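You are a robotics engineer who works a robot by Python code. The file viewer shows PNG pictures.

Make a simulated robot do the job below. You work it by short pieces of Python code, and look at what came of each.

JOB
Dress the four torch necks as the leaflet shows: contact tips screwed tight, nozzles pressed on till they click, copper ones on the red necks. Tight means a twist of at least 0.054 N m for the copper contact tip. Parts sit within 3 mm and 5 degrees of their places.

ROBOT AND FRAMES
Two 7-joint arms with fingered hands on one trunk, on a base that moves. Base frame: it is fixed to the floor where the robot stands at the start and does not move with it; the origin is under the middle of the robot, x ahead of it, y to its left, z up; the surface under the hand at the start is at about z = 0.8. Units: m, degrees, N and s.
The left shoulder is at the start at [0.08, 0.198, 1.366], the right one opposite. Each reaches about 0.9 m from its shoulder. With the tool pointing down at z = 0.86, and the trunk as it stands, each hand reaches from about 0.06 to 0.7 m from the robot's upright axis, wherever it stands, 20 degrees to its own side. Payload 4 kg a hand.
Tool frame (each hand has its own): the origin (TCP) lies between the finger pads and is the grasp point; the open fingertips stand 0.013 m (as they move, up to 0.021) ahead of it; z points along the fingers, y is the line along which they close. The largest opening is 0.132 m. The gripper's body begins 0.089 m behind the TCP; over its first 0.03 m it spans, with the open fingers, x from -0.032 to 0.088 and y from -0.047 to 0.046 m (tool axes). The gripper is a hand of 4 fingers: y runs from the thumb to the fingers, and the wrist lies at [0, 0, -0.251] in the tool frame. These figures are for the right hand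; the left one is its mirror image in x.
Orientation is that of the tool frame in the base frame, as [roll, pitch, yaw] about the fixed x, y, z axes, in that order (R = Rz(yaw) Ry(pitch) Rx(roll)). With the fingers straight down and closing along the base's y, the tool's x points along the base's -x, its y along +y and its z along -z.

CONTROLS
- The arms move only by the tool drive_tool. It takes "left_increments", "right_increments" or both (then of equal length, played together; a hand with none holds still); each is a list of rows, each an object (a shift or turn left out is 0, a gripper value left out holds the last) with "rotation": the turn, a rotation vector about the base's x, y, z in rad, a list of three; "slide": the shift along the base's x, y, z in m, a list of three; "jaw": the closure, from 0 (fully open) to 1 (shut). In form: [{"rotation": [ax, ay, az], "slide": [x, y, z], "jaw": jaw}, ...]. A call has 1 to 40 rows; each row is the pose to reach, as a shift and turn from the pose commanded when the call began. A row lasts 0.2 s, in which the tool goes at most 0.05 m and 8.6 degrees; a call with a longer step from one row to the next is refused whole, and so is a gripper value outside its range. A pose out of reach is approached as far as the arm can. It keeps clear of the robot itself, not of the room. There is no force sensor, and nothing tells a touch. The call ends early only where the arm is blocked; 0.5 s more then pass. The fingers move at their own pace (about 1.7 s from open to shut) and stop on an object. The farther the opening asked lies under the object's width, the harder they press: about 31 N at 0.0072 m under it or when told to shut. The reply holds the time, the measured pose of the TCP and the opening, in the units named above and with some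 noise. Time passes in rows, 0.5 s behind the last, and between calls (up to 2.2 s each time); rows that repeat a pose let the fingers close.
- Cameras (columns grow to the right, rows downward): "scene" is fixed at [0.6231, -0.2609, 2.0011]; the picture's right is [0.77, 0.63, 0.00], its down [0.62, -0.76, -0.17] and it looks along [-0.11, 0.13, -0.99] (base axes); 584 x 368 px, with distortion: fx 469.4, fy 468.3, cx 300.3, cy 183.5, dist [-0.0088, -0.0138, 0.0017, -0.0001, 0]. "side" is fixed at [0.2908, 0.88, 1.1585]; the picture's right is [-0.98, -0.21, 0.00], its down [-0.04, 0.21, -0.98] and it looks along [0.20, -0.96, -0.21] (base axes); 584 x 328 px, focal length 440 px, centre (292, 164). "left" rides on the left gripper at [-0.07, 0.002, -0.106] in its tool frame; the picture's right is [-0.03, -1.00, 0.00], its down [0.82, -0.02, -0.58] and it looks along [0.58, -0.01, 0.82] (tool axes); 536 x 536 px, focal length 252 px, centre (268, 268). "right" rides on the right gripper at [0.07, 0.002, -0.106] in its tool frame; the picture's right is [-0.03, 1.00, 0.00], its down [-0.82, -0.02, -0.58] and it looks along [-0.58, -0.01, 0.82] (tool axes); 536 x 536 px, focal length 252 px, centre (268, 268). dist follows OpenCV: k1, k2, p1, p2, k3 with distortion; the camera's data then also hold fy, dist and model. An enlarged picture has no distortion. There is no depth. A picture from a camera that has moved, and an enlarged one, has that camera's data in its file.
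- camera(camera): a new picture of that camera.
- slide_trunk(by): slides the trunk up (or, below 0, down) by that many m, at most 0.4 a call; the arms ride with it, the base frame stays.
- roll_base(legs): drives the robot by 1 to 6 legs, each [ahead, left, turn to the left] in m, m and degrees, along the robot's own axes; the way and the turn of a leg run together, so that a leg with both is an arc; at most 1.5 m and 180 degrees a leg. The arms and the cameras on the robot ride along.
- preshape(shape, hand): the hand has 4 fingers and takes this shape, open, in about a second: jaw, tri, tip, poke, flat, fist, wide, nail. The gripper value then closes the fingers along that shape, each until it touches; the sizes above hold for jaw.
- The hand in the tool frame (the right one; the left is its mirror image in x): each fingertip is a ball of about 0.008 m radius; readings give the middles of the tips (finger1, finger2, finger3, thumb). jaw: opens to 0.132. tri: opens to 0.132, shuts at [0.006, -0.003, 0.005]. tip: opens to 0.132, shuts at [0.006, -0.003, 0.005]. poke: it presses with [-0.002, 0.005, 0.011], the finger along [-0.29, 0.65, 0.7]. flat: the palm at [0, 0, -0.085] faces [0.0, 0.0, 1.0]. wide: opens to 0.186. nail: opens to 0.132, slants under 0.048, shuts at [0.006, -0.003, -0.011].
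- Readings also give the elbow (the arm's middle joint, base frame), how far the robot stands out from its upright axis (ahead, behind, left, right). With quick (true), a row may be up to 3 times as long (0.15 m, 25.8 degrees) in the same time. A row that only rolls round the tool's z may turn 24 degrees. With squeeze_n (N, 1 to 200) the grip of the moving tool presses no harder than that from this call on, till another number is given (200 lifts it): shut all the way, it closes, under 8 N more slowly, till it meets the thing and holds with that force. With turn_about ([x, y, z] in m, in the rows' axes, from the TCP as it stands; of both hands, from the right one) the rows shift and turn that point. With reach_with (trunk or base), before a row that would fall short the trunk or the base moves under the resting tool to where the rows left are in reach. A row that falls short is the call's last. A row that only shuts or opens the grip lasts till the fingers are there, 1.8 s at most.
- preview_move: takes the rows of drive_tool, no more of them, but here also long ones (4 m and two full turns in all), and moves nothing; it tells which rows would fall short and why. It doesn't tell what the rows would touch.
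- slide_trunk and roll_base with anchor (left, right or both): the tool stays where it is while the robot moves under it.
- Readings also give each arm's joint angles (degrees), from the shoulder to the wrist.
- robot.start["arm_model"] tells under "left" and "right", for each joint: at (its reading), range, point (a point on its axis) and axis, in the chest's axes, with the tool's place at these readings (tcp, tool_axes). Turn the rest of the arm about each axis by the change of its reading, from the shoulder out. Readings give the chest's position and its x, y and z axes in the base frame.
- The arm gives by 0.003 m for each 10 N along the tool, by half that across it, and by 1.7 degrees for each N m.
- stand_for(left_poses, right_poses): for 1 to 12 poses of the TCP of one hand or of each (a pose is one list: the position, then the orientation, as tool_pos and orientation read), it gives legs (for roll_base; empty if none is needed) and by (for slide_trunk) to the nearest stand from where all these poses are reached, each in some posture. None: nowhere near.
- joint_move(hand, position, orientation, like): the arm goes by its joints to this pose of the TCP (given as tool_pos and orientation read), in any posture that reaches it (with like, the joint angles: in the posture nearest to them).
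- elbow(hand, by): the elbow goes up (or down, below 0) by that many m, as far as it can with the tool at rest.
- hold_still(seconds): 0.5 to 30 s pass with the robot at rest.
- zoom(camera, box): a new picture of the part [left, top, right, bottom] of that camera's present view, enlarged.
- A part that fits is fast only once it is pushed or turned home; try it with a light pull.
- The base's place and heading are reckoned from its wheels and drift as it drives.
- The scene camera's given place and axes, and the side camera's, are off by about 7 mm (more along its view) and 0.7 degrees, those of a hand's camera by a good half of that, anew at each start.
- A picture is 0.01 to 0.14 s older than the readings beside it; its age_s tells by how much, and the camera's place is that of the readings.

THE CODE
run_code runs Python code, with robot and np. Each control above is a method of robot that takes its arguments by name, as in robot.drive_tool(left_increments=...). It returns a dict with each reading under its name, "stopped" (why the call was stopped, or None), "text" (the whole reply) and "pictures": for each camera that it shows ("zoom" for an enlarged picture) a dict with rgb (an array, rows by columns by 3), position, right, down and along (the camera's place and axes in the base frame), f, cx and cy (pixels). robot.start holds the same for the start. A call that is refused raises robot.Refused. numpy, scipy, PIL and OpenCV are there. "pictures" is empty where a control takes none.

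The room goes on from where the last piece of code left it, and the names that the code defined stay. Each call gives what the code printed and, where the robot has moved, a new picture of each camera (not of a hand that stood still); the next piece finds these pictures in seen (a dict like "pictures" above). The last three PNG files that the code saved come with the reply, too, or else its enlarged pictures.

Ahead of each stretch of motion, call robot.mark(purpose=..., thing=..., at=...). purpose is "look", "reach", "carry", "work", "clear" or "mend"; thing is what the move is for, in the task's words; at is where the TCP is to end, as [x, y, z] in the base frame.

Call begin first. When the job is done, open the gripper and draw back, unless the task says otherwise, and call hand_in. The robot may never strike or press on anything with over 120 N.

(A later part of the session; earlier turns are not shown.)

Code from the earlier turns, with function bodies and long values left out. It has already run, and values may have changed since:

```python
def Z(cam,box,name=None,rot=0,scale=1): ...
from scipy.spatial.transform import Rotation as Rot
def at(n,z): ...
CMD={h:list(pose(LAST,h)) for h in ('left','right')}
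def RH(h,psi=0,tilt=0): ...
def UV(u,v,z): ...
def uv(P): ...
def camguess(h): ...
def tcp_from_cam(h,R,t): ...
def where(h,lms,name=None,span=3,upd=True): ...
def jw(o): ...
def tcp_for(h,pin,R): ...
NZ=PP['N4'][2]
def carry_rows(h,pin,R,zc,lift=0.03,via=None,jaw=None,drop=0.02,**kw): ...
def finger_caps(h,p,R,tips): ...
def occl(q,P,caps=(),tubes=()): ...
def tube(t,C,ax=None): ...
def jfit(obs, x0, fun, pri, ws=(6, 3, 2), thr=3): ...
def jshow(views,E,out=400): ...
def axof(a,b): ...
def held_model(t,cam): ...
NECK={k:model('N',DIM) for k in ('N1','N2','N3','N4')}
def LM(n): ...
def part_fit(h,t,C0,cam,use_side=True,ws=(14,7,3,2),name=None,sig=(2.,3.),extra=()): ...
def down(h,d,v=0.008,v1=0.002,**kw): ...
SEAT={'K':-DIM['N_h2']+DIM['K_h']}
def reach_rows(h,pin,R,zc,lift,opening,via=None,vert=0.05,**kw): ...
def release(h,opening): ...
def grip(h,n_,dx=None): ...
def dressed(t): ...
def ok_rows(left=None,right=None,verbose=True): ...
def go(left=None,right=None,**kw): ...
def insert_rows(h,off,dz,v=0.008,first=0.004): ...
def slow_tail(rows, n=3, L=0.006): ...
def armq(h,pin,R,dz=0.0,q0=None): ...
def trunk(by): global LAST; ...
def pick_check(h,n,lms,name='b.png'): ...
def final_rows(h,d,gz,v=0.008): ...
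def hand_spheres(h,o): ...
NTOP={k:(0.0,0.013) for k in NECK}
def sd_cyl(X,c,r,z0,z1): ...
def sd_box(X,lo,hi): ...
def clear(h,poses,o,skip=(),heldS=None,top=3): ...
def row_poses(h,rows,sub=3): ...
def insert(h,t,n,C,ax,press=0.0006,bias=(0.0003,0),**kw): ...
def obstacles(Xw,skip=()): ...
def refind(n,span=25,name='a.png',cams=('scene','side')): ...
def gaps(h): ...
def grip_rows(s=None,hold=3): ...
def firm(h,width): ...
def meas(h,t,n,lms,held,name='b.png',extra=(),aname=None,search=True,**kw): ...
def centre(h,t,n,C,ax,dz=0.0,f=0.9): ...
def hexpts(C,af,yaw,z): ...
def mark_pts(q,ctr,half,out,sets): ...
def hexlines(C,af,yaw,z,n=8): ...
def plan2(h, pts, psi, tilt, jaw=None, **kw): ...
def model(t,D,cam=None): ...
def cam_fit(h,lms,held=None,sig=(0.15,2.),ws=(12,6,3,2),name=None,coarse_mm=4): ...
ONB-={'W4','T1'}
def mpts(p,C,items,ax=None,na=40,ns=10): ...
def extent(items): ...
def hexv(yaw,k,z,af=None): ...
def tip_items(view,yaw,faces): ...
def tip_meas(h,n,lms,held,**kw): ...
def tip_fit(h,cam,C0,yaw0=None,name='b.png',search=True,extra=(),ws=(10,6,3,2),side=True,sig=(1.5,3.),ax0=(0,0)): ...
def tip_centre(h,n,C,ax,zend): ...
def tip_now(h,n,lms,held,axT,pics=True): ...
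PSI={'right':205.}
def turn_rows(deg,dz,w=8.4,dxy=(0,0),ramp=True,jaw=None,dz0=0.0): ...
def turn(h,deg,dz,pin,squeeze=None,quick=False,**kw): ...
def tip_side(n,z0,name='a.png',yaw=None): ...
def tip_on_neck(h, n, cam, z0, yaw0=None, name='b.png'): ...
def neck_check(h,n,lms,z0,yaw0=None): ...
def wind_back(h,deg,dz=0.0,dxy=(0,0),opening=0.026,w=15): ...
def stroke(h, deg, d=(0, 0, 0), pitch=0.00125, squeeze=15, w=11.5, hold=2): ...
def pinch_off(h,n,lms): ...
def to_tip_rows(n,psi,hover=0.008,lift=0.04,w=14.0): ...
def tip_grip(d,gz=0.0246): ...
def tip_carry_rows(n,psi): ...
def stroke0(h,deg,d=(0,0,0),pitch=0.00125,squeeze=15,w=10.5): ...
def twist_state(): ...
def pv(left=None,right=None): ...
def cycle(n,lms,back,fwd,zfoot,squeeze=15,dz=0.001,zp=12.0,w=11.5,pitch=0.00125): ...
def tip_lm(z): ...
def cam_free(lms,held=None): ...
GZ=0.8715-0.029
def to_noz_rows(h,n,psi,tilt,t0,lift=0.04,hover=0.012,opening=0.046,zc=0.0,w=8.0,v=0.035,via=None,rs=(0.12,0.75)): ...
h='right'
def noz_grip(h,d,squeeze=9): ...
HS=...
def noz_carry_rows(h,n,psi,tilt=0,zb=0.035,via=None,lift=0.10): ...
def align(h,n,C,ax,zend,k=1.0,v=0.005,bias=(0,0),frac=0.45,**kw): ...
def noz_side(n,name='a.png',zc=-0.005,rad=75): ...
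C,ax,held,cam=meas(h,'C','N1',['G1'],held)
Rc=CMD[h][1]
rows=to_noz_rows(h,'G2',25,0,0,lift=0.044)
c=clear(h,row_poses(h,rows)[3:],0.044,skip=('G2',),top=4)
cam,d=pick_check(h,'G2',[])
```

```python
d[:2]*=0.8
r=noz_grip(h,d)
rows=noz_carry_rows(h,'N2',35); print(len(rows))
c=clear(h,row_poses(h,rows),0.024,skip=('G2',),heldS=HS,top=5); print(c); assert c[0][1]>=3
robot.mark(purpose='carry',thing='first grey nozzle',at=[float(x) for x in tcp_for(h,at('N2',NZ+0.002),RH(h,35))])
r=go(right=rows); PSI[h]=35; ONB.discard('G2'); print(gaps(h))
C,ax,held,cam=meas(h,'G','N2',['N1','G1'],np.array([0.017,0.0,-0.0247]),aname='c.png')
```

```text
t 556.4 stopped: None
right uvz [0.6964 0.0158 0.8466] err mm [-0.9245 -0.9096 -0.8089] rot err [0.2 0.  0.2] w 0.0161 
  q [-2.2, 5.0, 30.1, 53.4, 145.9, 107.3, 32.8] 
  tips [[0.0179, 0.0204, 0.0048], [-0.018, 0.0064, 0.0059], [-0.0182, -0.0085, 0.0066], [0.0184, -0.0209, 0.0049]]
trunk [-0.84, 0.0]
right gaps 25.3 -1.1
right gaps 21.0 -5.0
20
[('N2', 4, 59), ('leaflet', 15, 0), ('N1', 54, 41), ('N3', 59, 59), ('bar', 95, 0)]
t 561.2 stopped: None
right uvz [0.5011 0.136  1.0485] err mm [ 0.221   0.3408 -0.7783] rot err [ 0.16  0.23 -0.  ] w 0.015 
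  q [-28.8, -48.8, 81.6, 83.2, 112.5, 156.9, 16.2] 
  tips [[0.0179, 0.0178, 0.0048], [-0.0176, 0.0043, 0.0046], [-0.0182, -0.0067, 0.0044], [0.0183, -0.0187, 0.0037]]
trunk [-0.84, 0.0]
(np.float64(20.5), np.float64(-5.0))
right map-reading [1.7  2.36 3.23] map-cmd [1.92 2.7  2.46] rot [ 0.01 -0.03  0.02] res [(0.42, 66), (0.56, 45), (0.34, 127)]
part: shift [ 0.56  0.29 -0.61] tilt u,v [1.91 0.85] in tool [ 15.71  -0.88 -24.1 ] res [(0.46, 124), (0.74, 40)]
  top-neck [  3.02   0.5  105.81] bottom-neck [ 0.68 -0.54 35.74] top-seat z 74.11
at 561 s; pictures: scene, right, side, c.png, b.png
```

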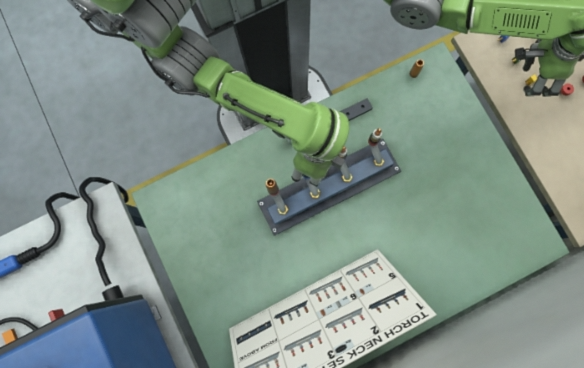

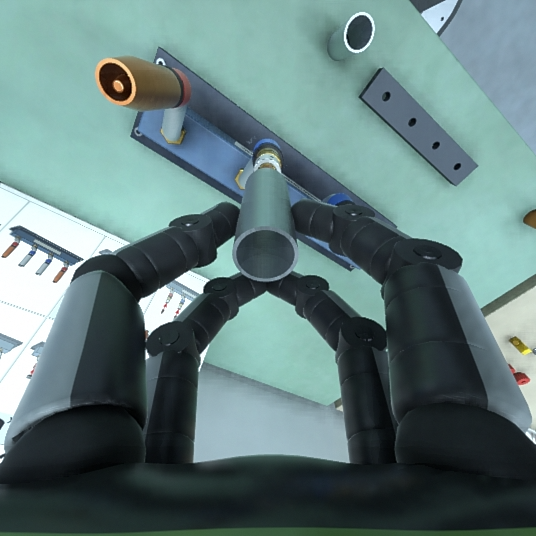

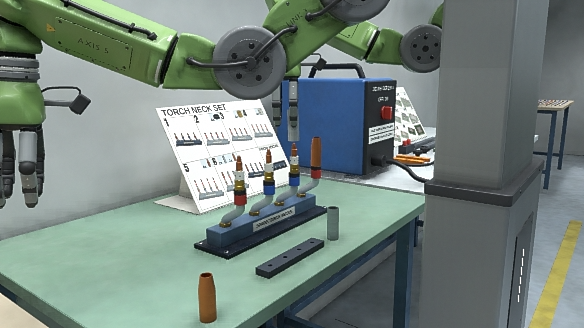

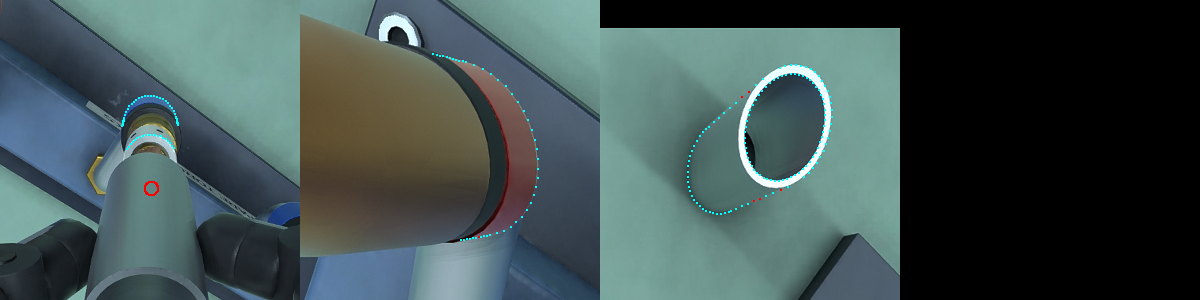

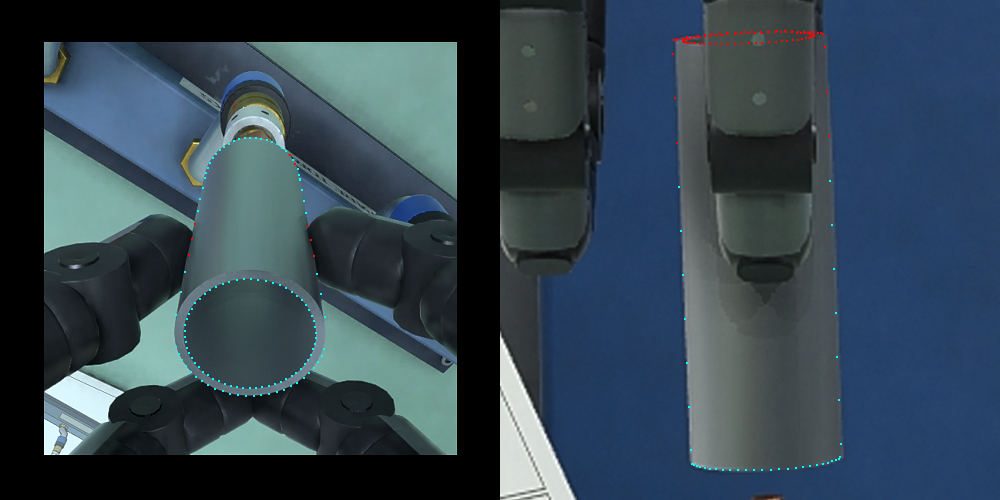

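```python
r=align(h,'N2',C,ax,0.004)
C,ax,held,cam=meas(h,'G','N2',['N1','G1'],held)
q=noz_side('N2')
```

```text
t 563.4 stopped: None
right uvz [0.5008 0.136  1.0173] err mm [ 2.0888  0.433  -0.8344] rot err [0.29 0.1  0.  ] w 0.015 
  q [-29.2, -45.4, 69.5, 90.1, 120.7, 146.9, 25.0] 
  tips [[0.0179, 0.0178, 0.0048], [-0.0176, 0.0043, 0.0046], [-0.0182, -0.0067, 0.0044], [0.0183, -0.0187, 0.0037]]
trunk [-0.84, 0.0]
right map-reading [0.53 2.21 1.46] map-cmd [2.61 2.64 0.63] rot [ 0.1   0.03 -0.02] res [(0.47, 46), (0.52, 45), (0.26, 98)]
part: shift [ 0.06 -0.02 -0.08] tilt u,v [ 0.17 -0.03] in tool [ 15.59  -0.86 -24.01] res [(0.53, 121), (0.73, 40)]
  top-neck [ 0.84 -0.04 72.17] bottom-neck [0.64 0.   2.06] top-seat z 40.47
at 563 s; pictures: scene, right, side, b.png, a.png
```

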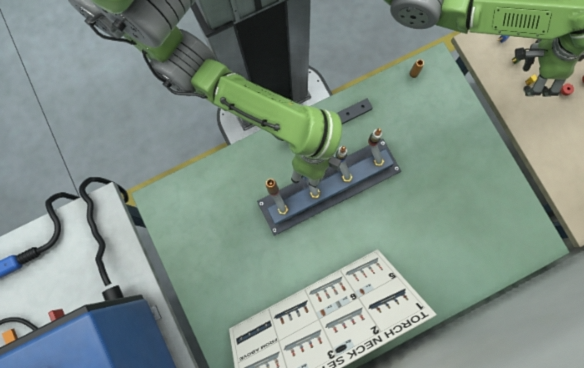

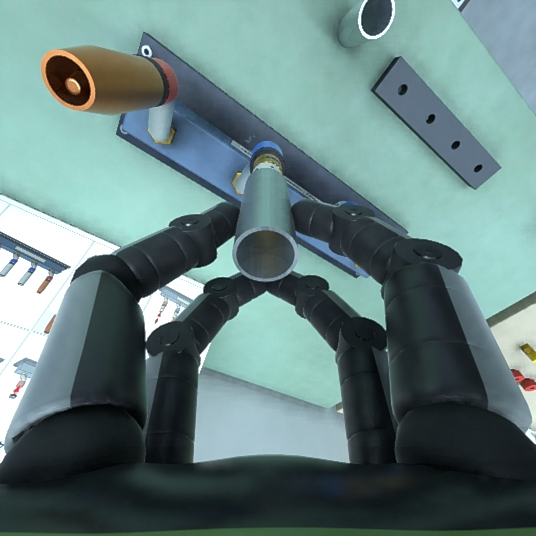

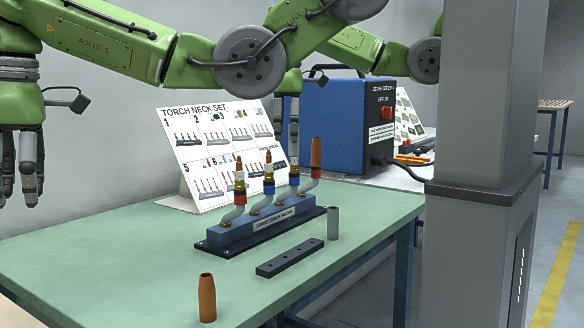

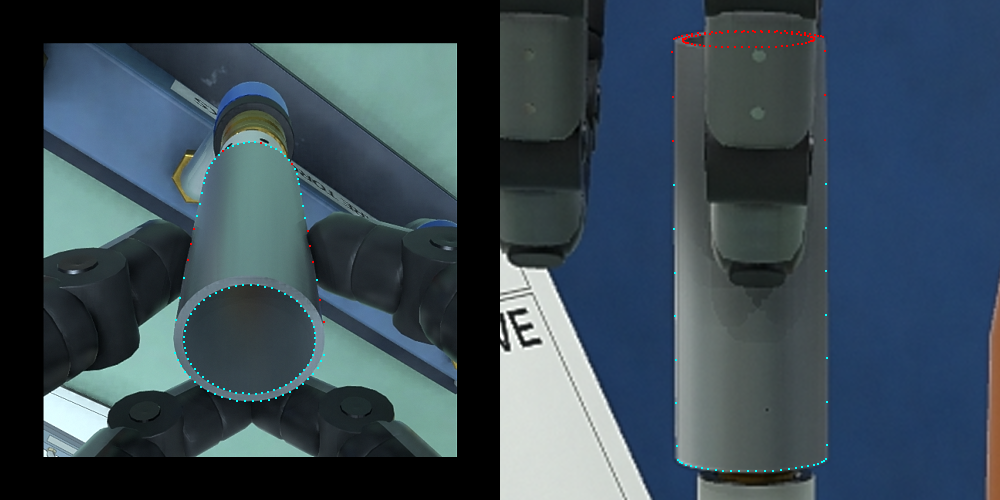

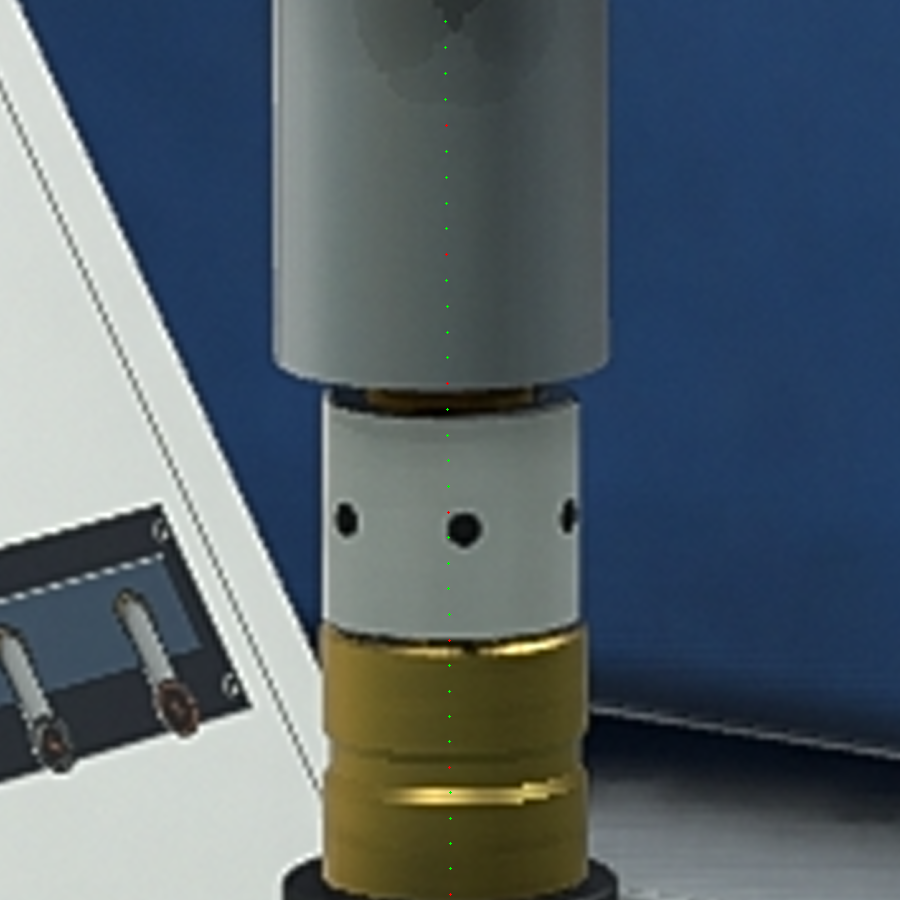

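```python
robot.mark(purpose='work',thing='grey nozzle on the first blue neck',at=[float(x) for x in CMD[h][0]-[0,0,0.041]])
r=align(h,'N2',C,ax,-0.0345,k=0.5,v=0.0035,frac=0.15,bias=(-0.0001,-0.0001))
NECK['N2']=dressed('T')
C,ax,held,cam=meas(h,'G','N2',['N1','G1'],held)
q=noz_side('N2',zc=-0.015,rad=110)
```

```text
t 566.4 stopped: None
right uvz [0.4979 0.136  0.9828] err mm [0.03   0.5247 1.2085] rot err [ 0.12  0.23 -0.11] w 0.0151 
  q [-29.3, -41.7, 60.2, 92.1, 126.2, 139.6, 30.7] 
  tips [[0.0179, 0.0178, 0.0048], [-0.0176, 0.0043, 0.0046], [-0.0182, -0.0067, 0.0044], [0.0183, -0.0187, 0.0037]]
trunk [-0.84, 0.0]
right map-reading [2.41 2.43 2.01] map-cmd [2.44 2.95 3.22] rot [ 0.09  0.11 -0.02] res [(0.6, 43), (0.68, 45), (0.33, 80)]
part: shift [-0.76 -0.33  1.08] tilt u,v [-0.54  0.03] in tool [ 15.98  -0.59 -25.1 ] res [(0.51, 126), (0.81, 38)]
  top-neck [-0.66  0.25 39.32] bottom-neck [ -0.01   0.22 -30.79] top-seat z 7.62
at 566 s; pictures: scene, right, side, b.png, a.png
```

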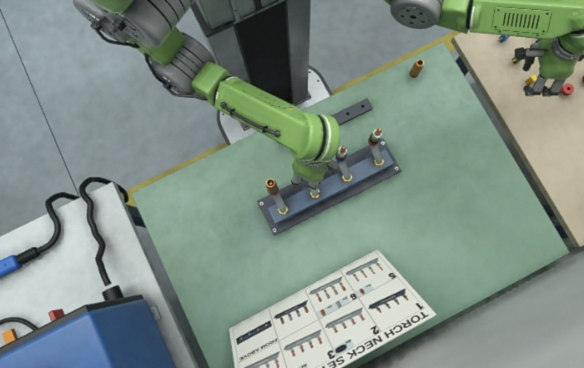

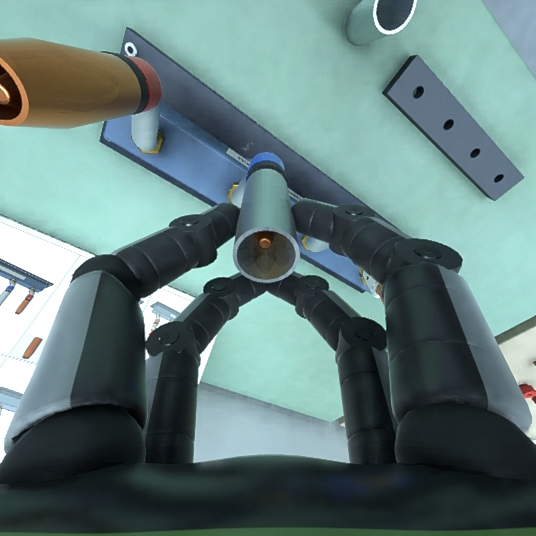

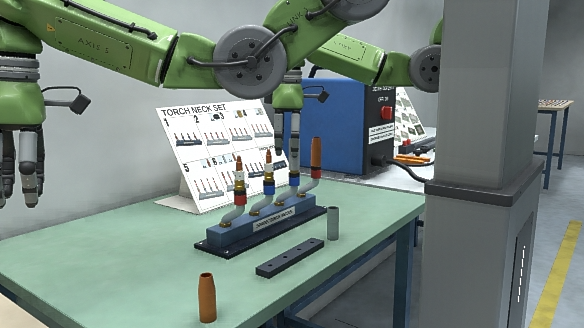

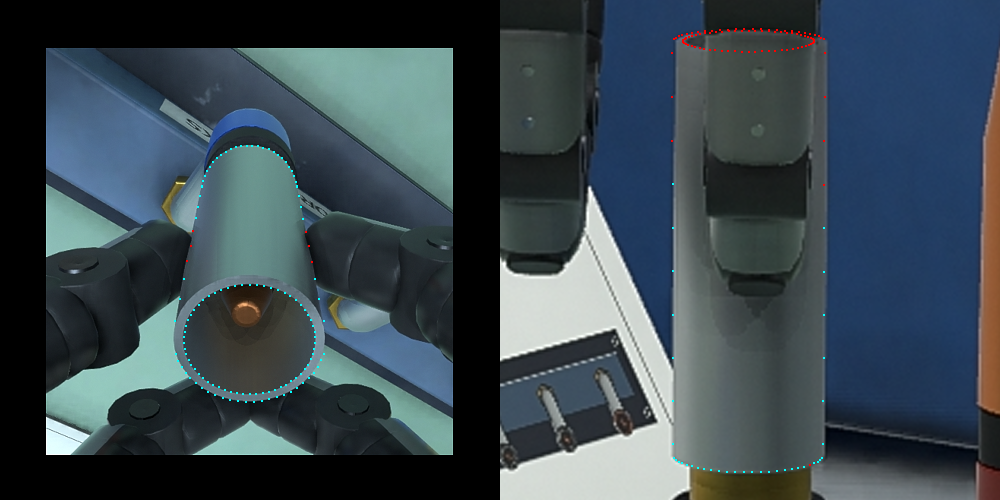

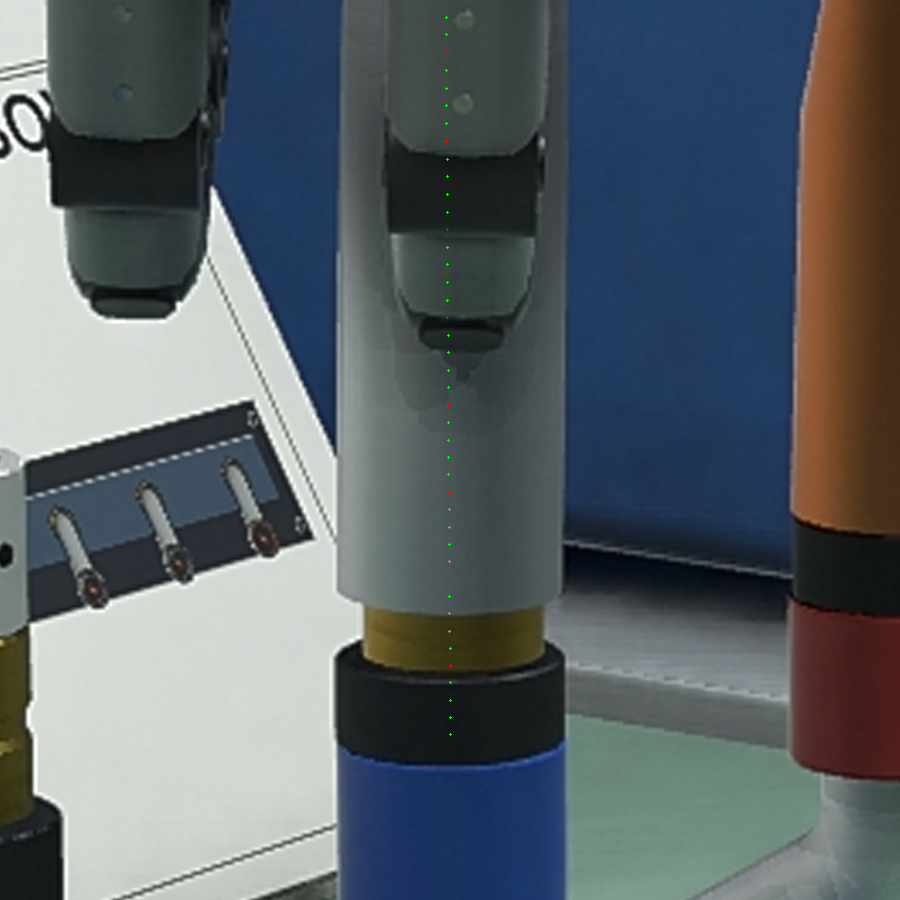

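```python
def push(h,t,n,lms,dz,held,dxy=(0,0),squeeze=None,first=False):
    m=max(2,int(np.ceil(abs(dz)/0.0018))); s=UV(dxy[0],dxy[1],0)
    rows=([{'slide':(s*0.5).tolist(),'jaw':1.0}]*2 if first else [])+[{'slide':[s[0],s[1],dz*(i+1)/m]} for i in range(m)]
    kw={'squeeze_n':squeeze} if squeeze else {}
    go(**{h:rows},quiet=True,**kw)
    C,ax,held,cam=meas(h,t,n,lms,held); f=((cam[0]-CMD[h][0])[2]*1e3-1.3)/0.3
    print('  >> over seat',round((C[2]-NZ-SEAT[t])*1e3,2),'load N',round(f,1),gaps(h)); return C,ax,held,cam
C,ax,held,cam=push(h,'G','N2',['N1','G1'],-0.004,held,dxy=(0.0003,0),squeeze=16,first=True)
C,ax,held,cam=push(h,'G','N2',['N1','G1'],-0.004,held)
q=noz_side('N2',zc=-0.015,rad=110)
```

```text
right map-reading [1.64 2.34 1.92] map-cmd [1.58 2.19 4.63] rot [ 0.09  0.11 -0.01] res [(0.53, 42), (0.62, 43), (0.28, 83)]
part: shift [-0.69 -0.54  0.39] tilt u,v [-1.81 -1.89] in tool [ 17.56  -1.19 -25.55] res [(0.46, 124), (0.47, 39)]
  top-neck [-2.18 -1.92 37.13] bottom-neck [  0.03   0.38 -32.91] top-seat z 5.43
  >> over seat 5.43 load N 11.1 (np.float64(17.3), np.float64(-5.8))
right map-reading [1.56 3.21 2.18] map-cmd [1.71 2.83 7.09] rot [ 0.09  0.12 -0.03] res [(0.61, 38), (0.51, 45), (0.28, 80)]
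part: shift [-0.45 -0.25  0.6 ] tilt u,v [-1.57 -1.14] in tool [ 17.21  -1.04 -26.14] res [(0.45, 123), (0.53, 39)]
  top-neck [-1.86 -0.97 36.18] bottom-neck [  0.06   0.42 -33.89] top-seat z 4.48
  >> over seat 4.48 load N 19.3 (np.float64(17.3), np.float64(-5.8))
at 568 s; pictures: scene, right, side, b.png, a.png
```

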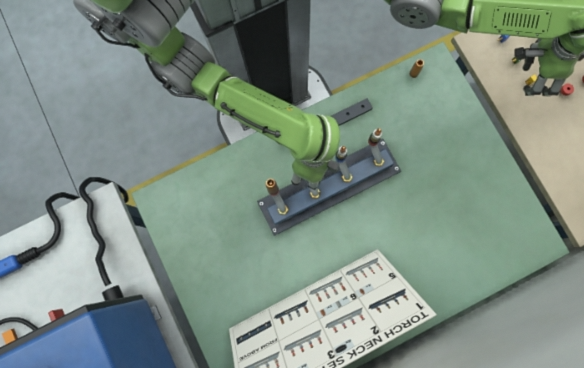

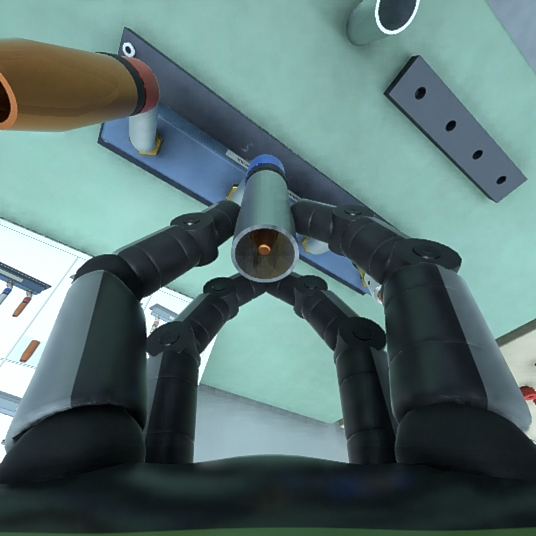

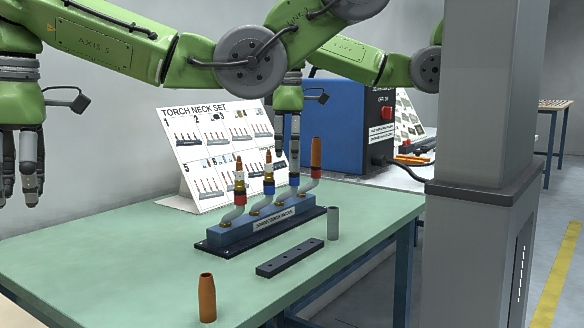

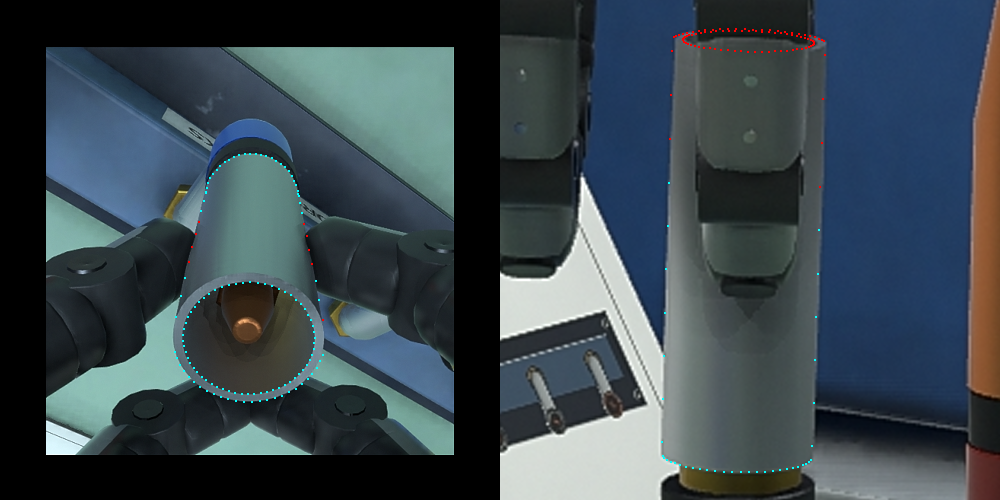

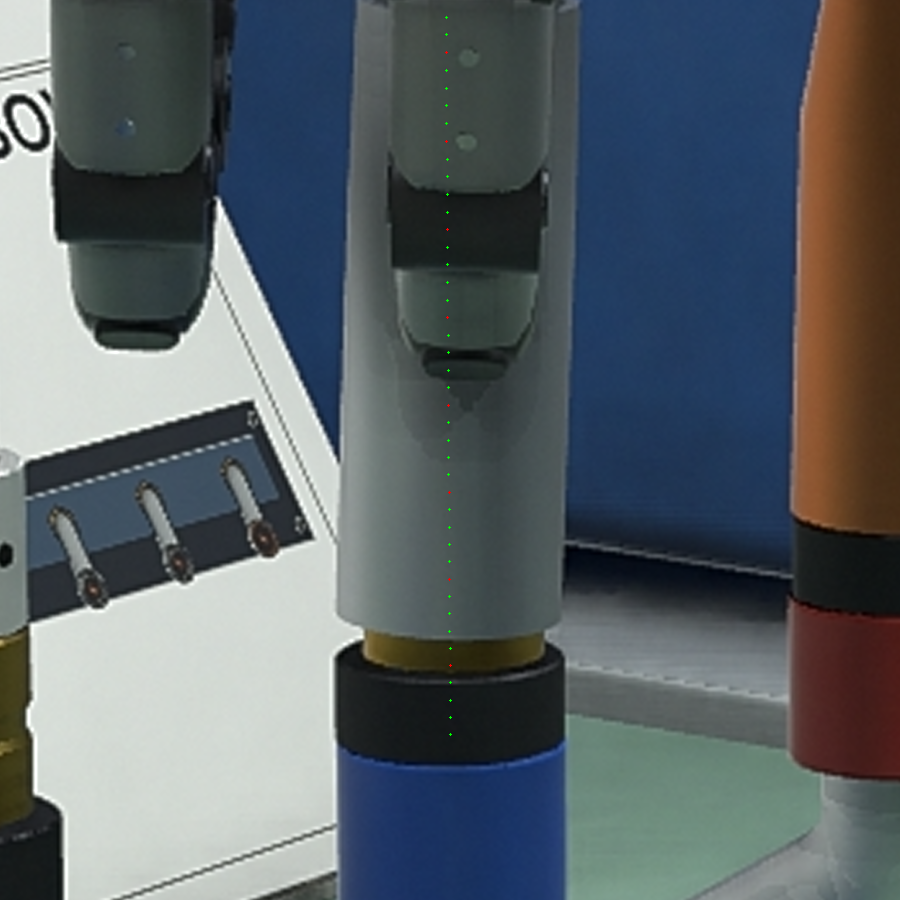

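```python
C,ax,held,cam=push(h,'G','N2',['N1','G1'],-0.003,held,dxy=(0.0009,0.0007))
q=noz_side('N2',zc=-0.015,rad=110)
```

```text
right map-reading [1.46 2.23 1.56] map-cmd [2.11 2.89 5.17] rot [0.11 0.1  0.  ] res [(0.58, 42), (0.58, 45), (0.26, 73)]
part: shift [-0.27 -0.17  0.52] tilt u,v [0.66 0.01] in tool [ 15.74  -1.2  -26.61] res [(0.42, 124), (0.79, 40)]
  top-neck [ 0.76  0.53 31.82] bottom-neck [ -0.04   0.52 -38.29] top-seat z 0.12
  >> over seat 0.12 load N 12.9 (np.float64(18.0), np.float64(-5.8))
at 569 s; pictures: scene, right, side, b.png, a.png
```

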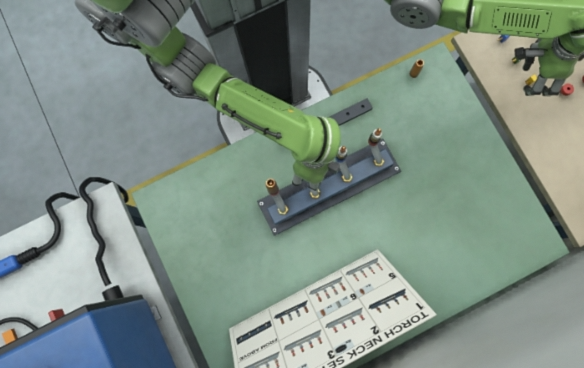

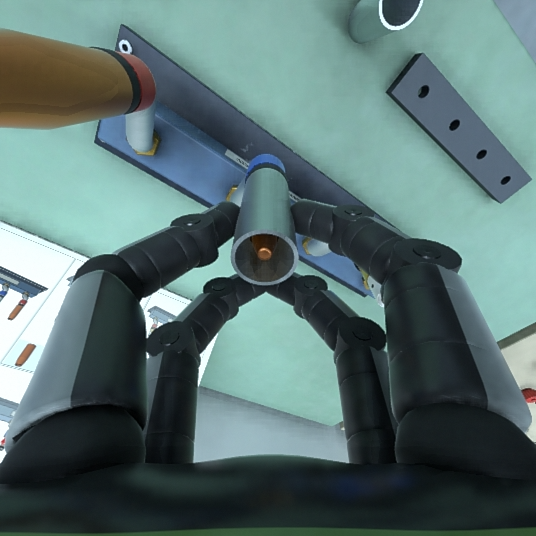

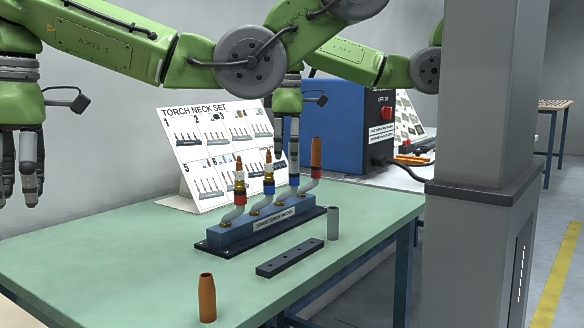

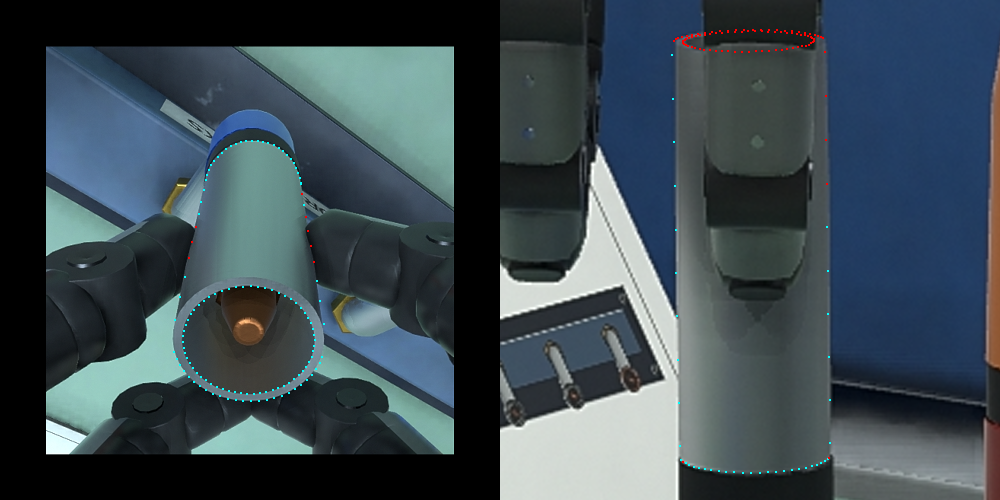

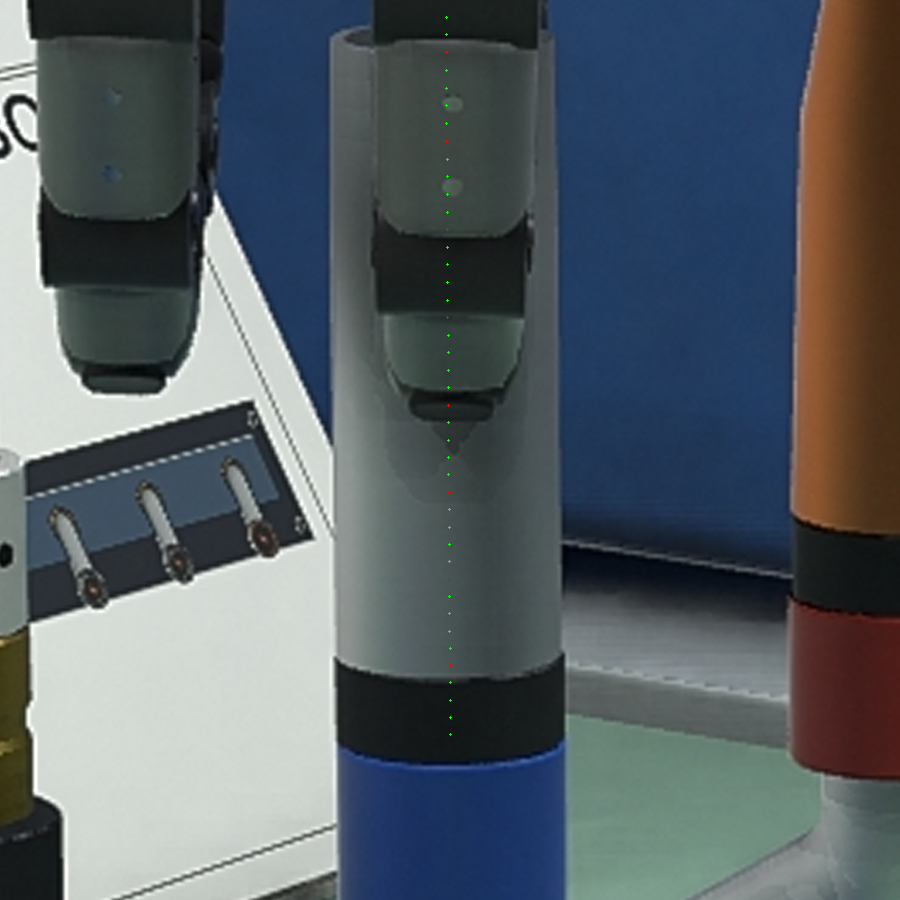

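```python
C,ax,held,cam=push(h,'G','N2',['N1','G1'],-0.003,held,dxy=(-0.0002,-0.0001))
C,ax,held,cam=push(h,'G','N2',['N1','G1'],0.0125,held)
q=noz_side('N2',zc=-0.015,rad=110)
```

```text
right map-reading [1.76 1.63 2.13] map-cmd [2.08 2.81 6.94] rot [0.08 0.05 0.06] res [(0.72, 42), (0.51, 46), (0.31, 72)]
part: shift [-0.69 -0.46  1.16] tilt u,v [0.43 0.06] in tool [ 15.59  -1.03 -27.77] res [(0.43, 124), (0.73, 40)]
  top-neck [ 0.5   0.58 31.75] bottom-neck [ -0.04   0.51 -38.36] top-seat z 0.05
  >> over seat 0.05 load N 18.8 (np.float64(17.7), np.float64(-5.8))
right map-reading [1.36 2.48 1.6 ] map-cmd [ 1.83  2.63 -0.79] rot [0.14 0.11 0.01] res [(0.62, 43), (0.64, 46), (0.27, 75)]
part: shift [ 2.31  1.67 -3.96] tilt u,v [0.35 0.15] in tool [ 15.34  -0.85 -23.8 ] res [(0.47, 125), (0.67, 43)]
  top-neck [ 0.39  0.61 32.46] bottom-neck [ -0.04   0.43 -37.66] top-seat z 0.76
  >> over seat 0.76 load N -7.0 (np.float64(18.8), np.float64(-5.8))
at 572 s; pictures: scene, right, side, b.png, a.png
```

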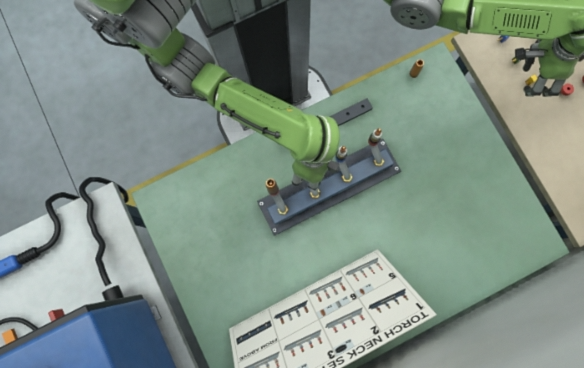

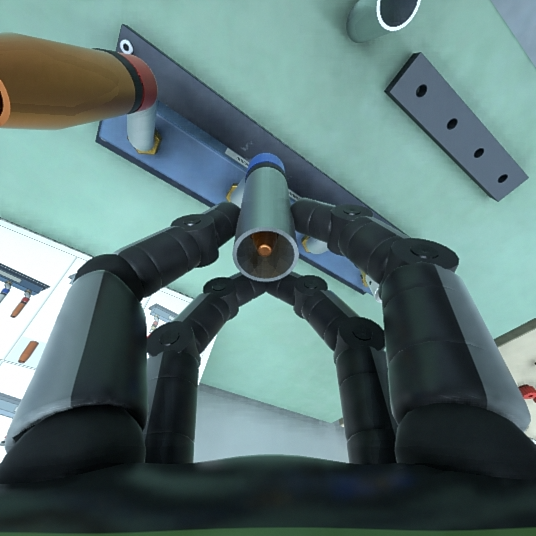

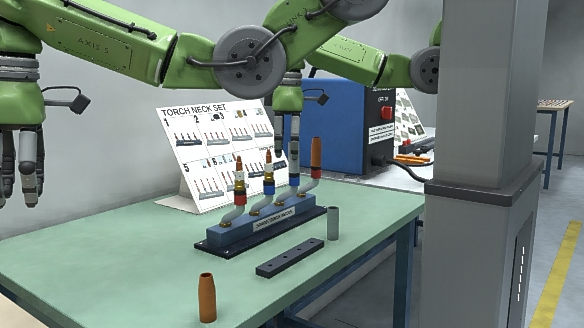

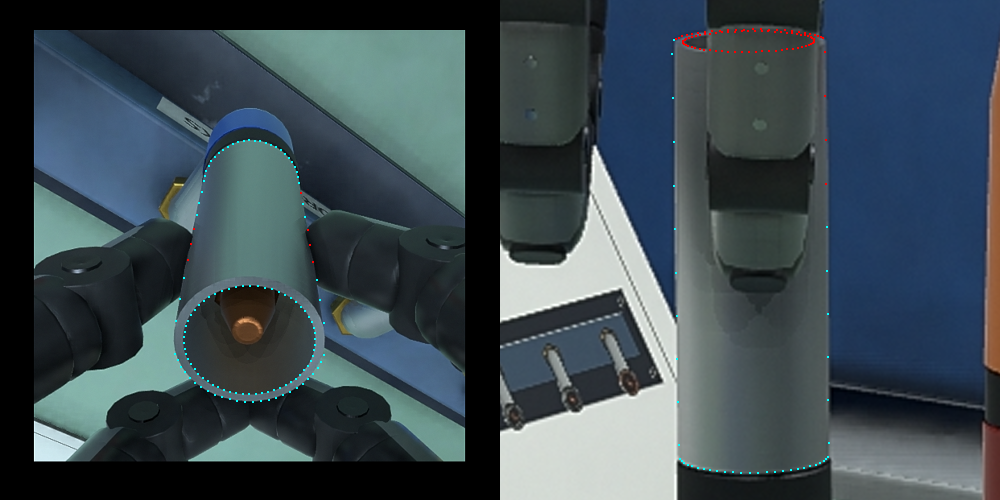

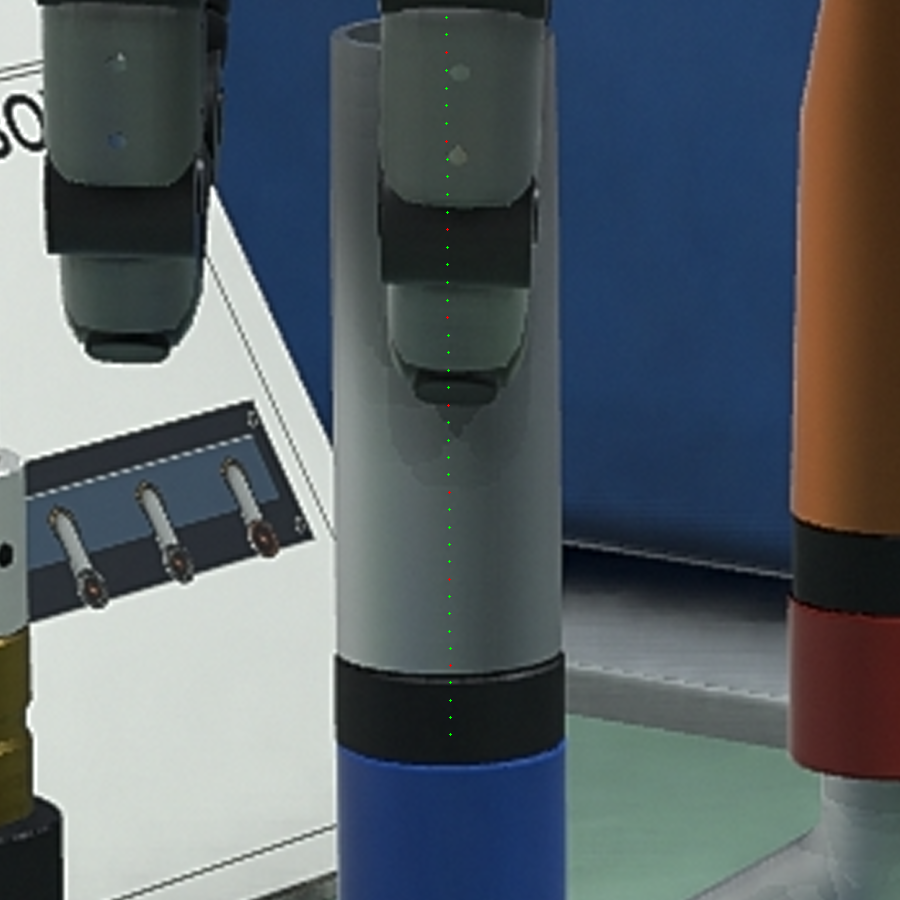

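```python
C,ax,held,cam=push(h,'G','N2',['N1','G1'],-0.003,held)
q=noz_side('N2',zc=-0.015,rad=110)
```

```text
right map-reading [2.1  2.08 0.75] map-cmd [1.94 2.16 1.26] rot [0.06 0.04 0.06] res [(0.47, 42), (0.88, 45), (0.26, 76)]
part: shift [-0.59 -0.44  0.97] tilt u,v [ 0.5 -0.6] in tool [ 15.48  -1.21 -24.78] res [(0.45, 125), (0.55, 41)]
  top-neck [ 0.56 -0.25 32.49] bottom-neck [ -0.05   0.48 -37.62] top-seat z 0.79
  >> over seat 0.79 load N -0.1 (np.float64(18.8), np.float64(-5.8))
at 573 s; pictures: scene, side, b.png, a.png
```

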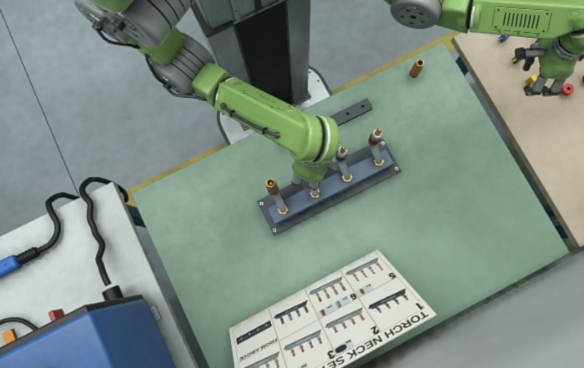

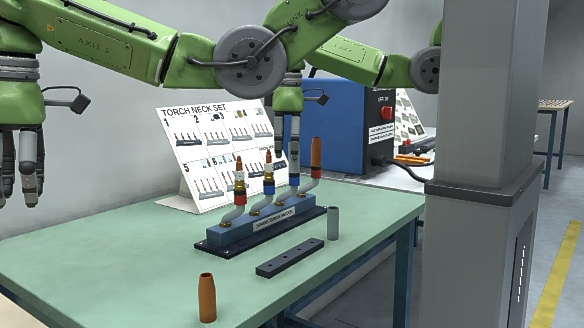

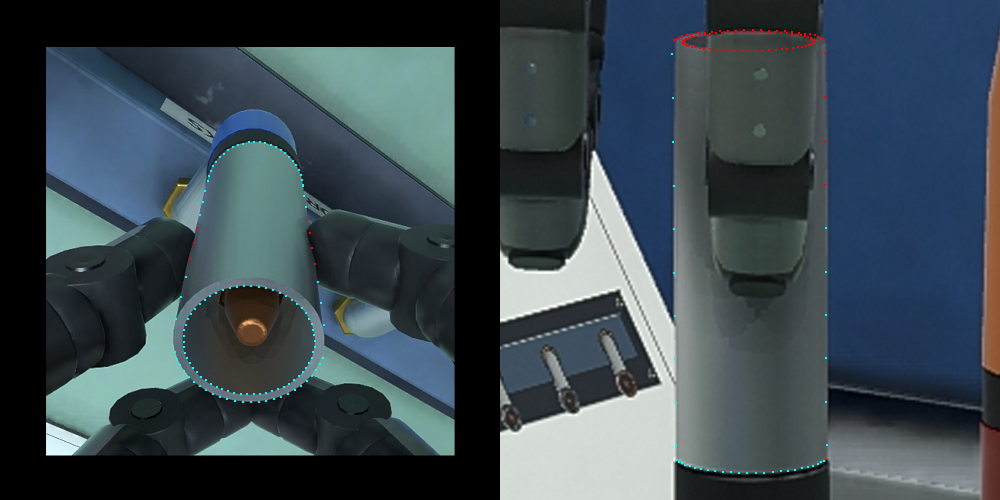

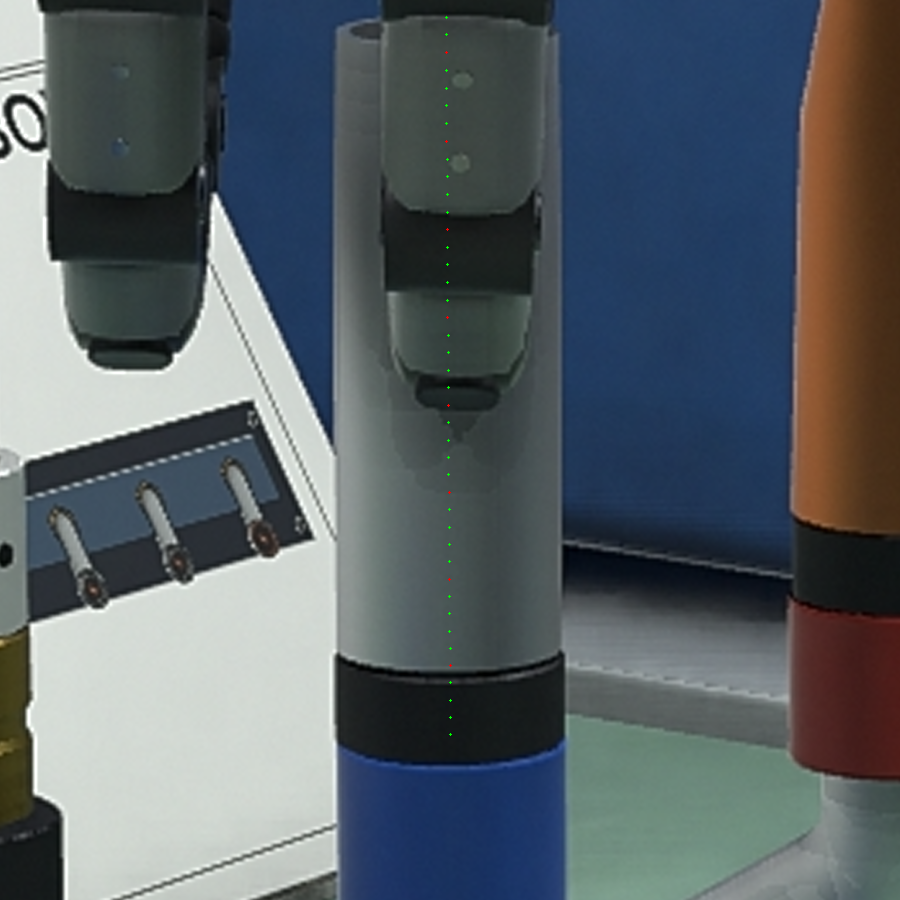

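```python
C,ax,held,cam=push(h,'G','N2',['N1','G1'],0.005,held)
q=noz_side('N2',zc=-0.015,rad=110)
```

```text
right map-reading [1.27 1.97 1.29] map-cmd [ 2.33  2.5  -2.4 ] rot [0.13 0.07 0.07] res [(0.43, 42), (0.73, 46), (0.3, 74)]
part: shift [ 0.71  0.38 -1.07] tilt u,v [ 1.26 -0.12] in tool [ 15.04  -1.3  -23.69] res [(0.47, 125), (0.79, 44)]
  top-neck [ 1.39  0.27 32.75] bottom-neck [ -0.14   0.42 -37.34] top-seat z 1.05
  >> over seat 1.05 load N -12.3 (np.float64(19.4), np.float64(-5.8))
at 574 s; pictures: scene, side, b.png, a.png
```

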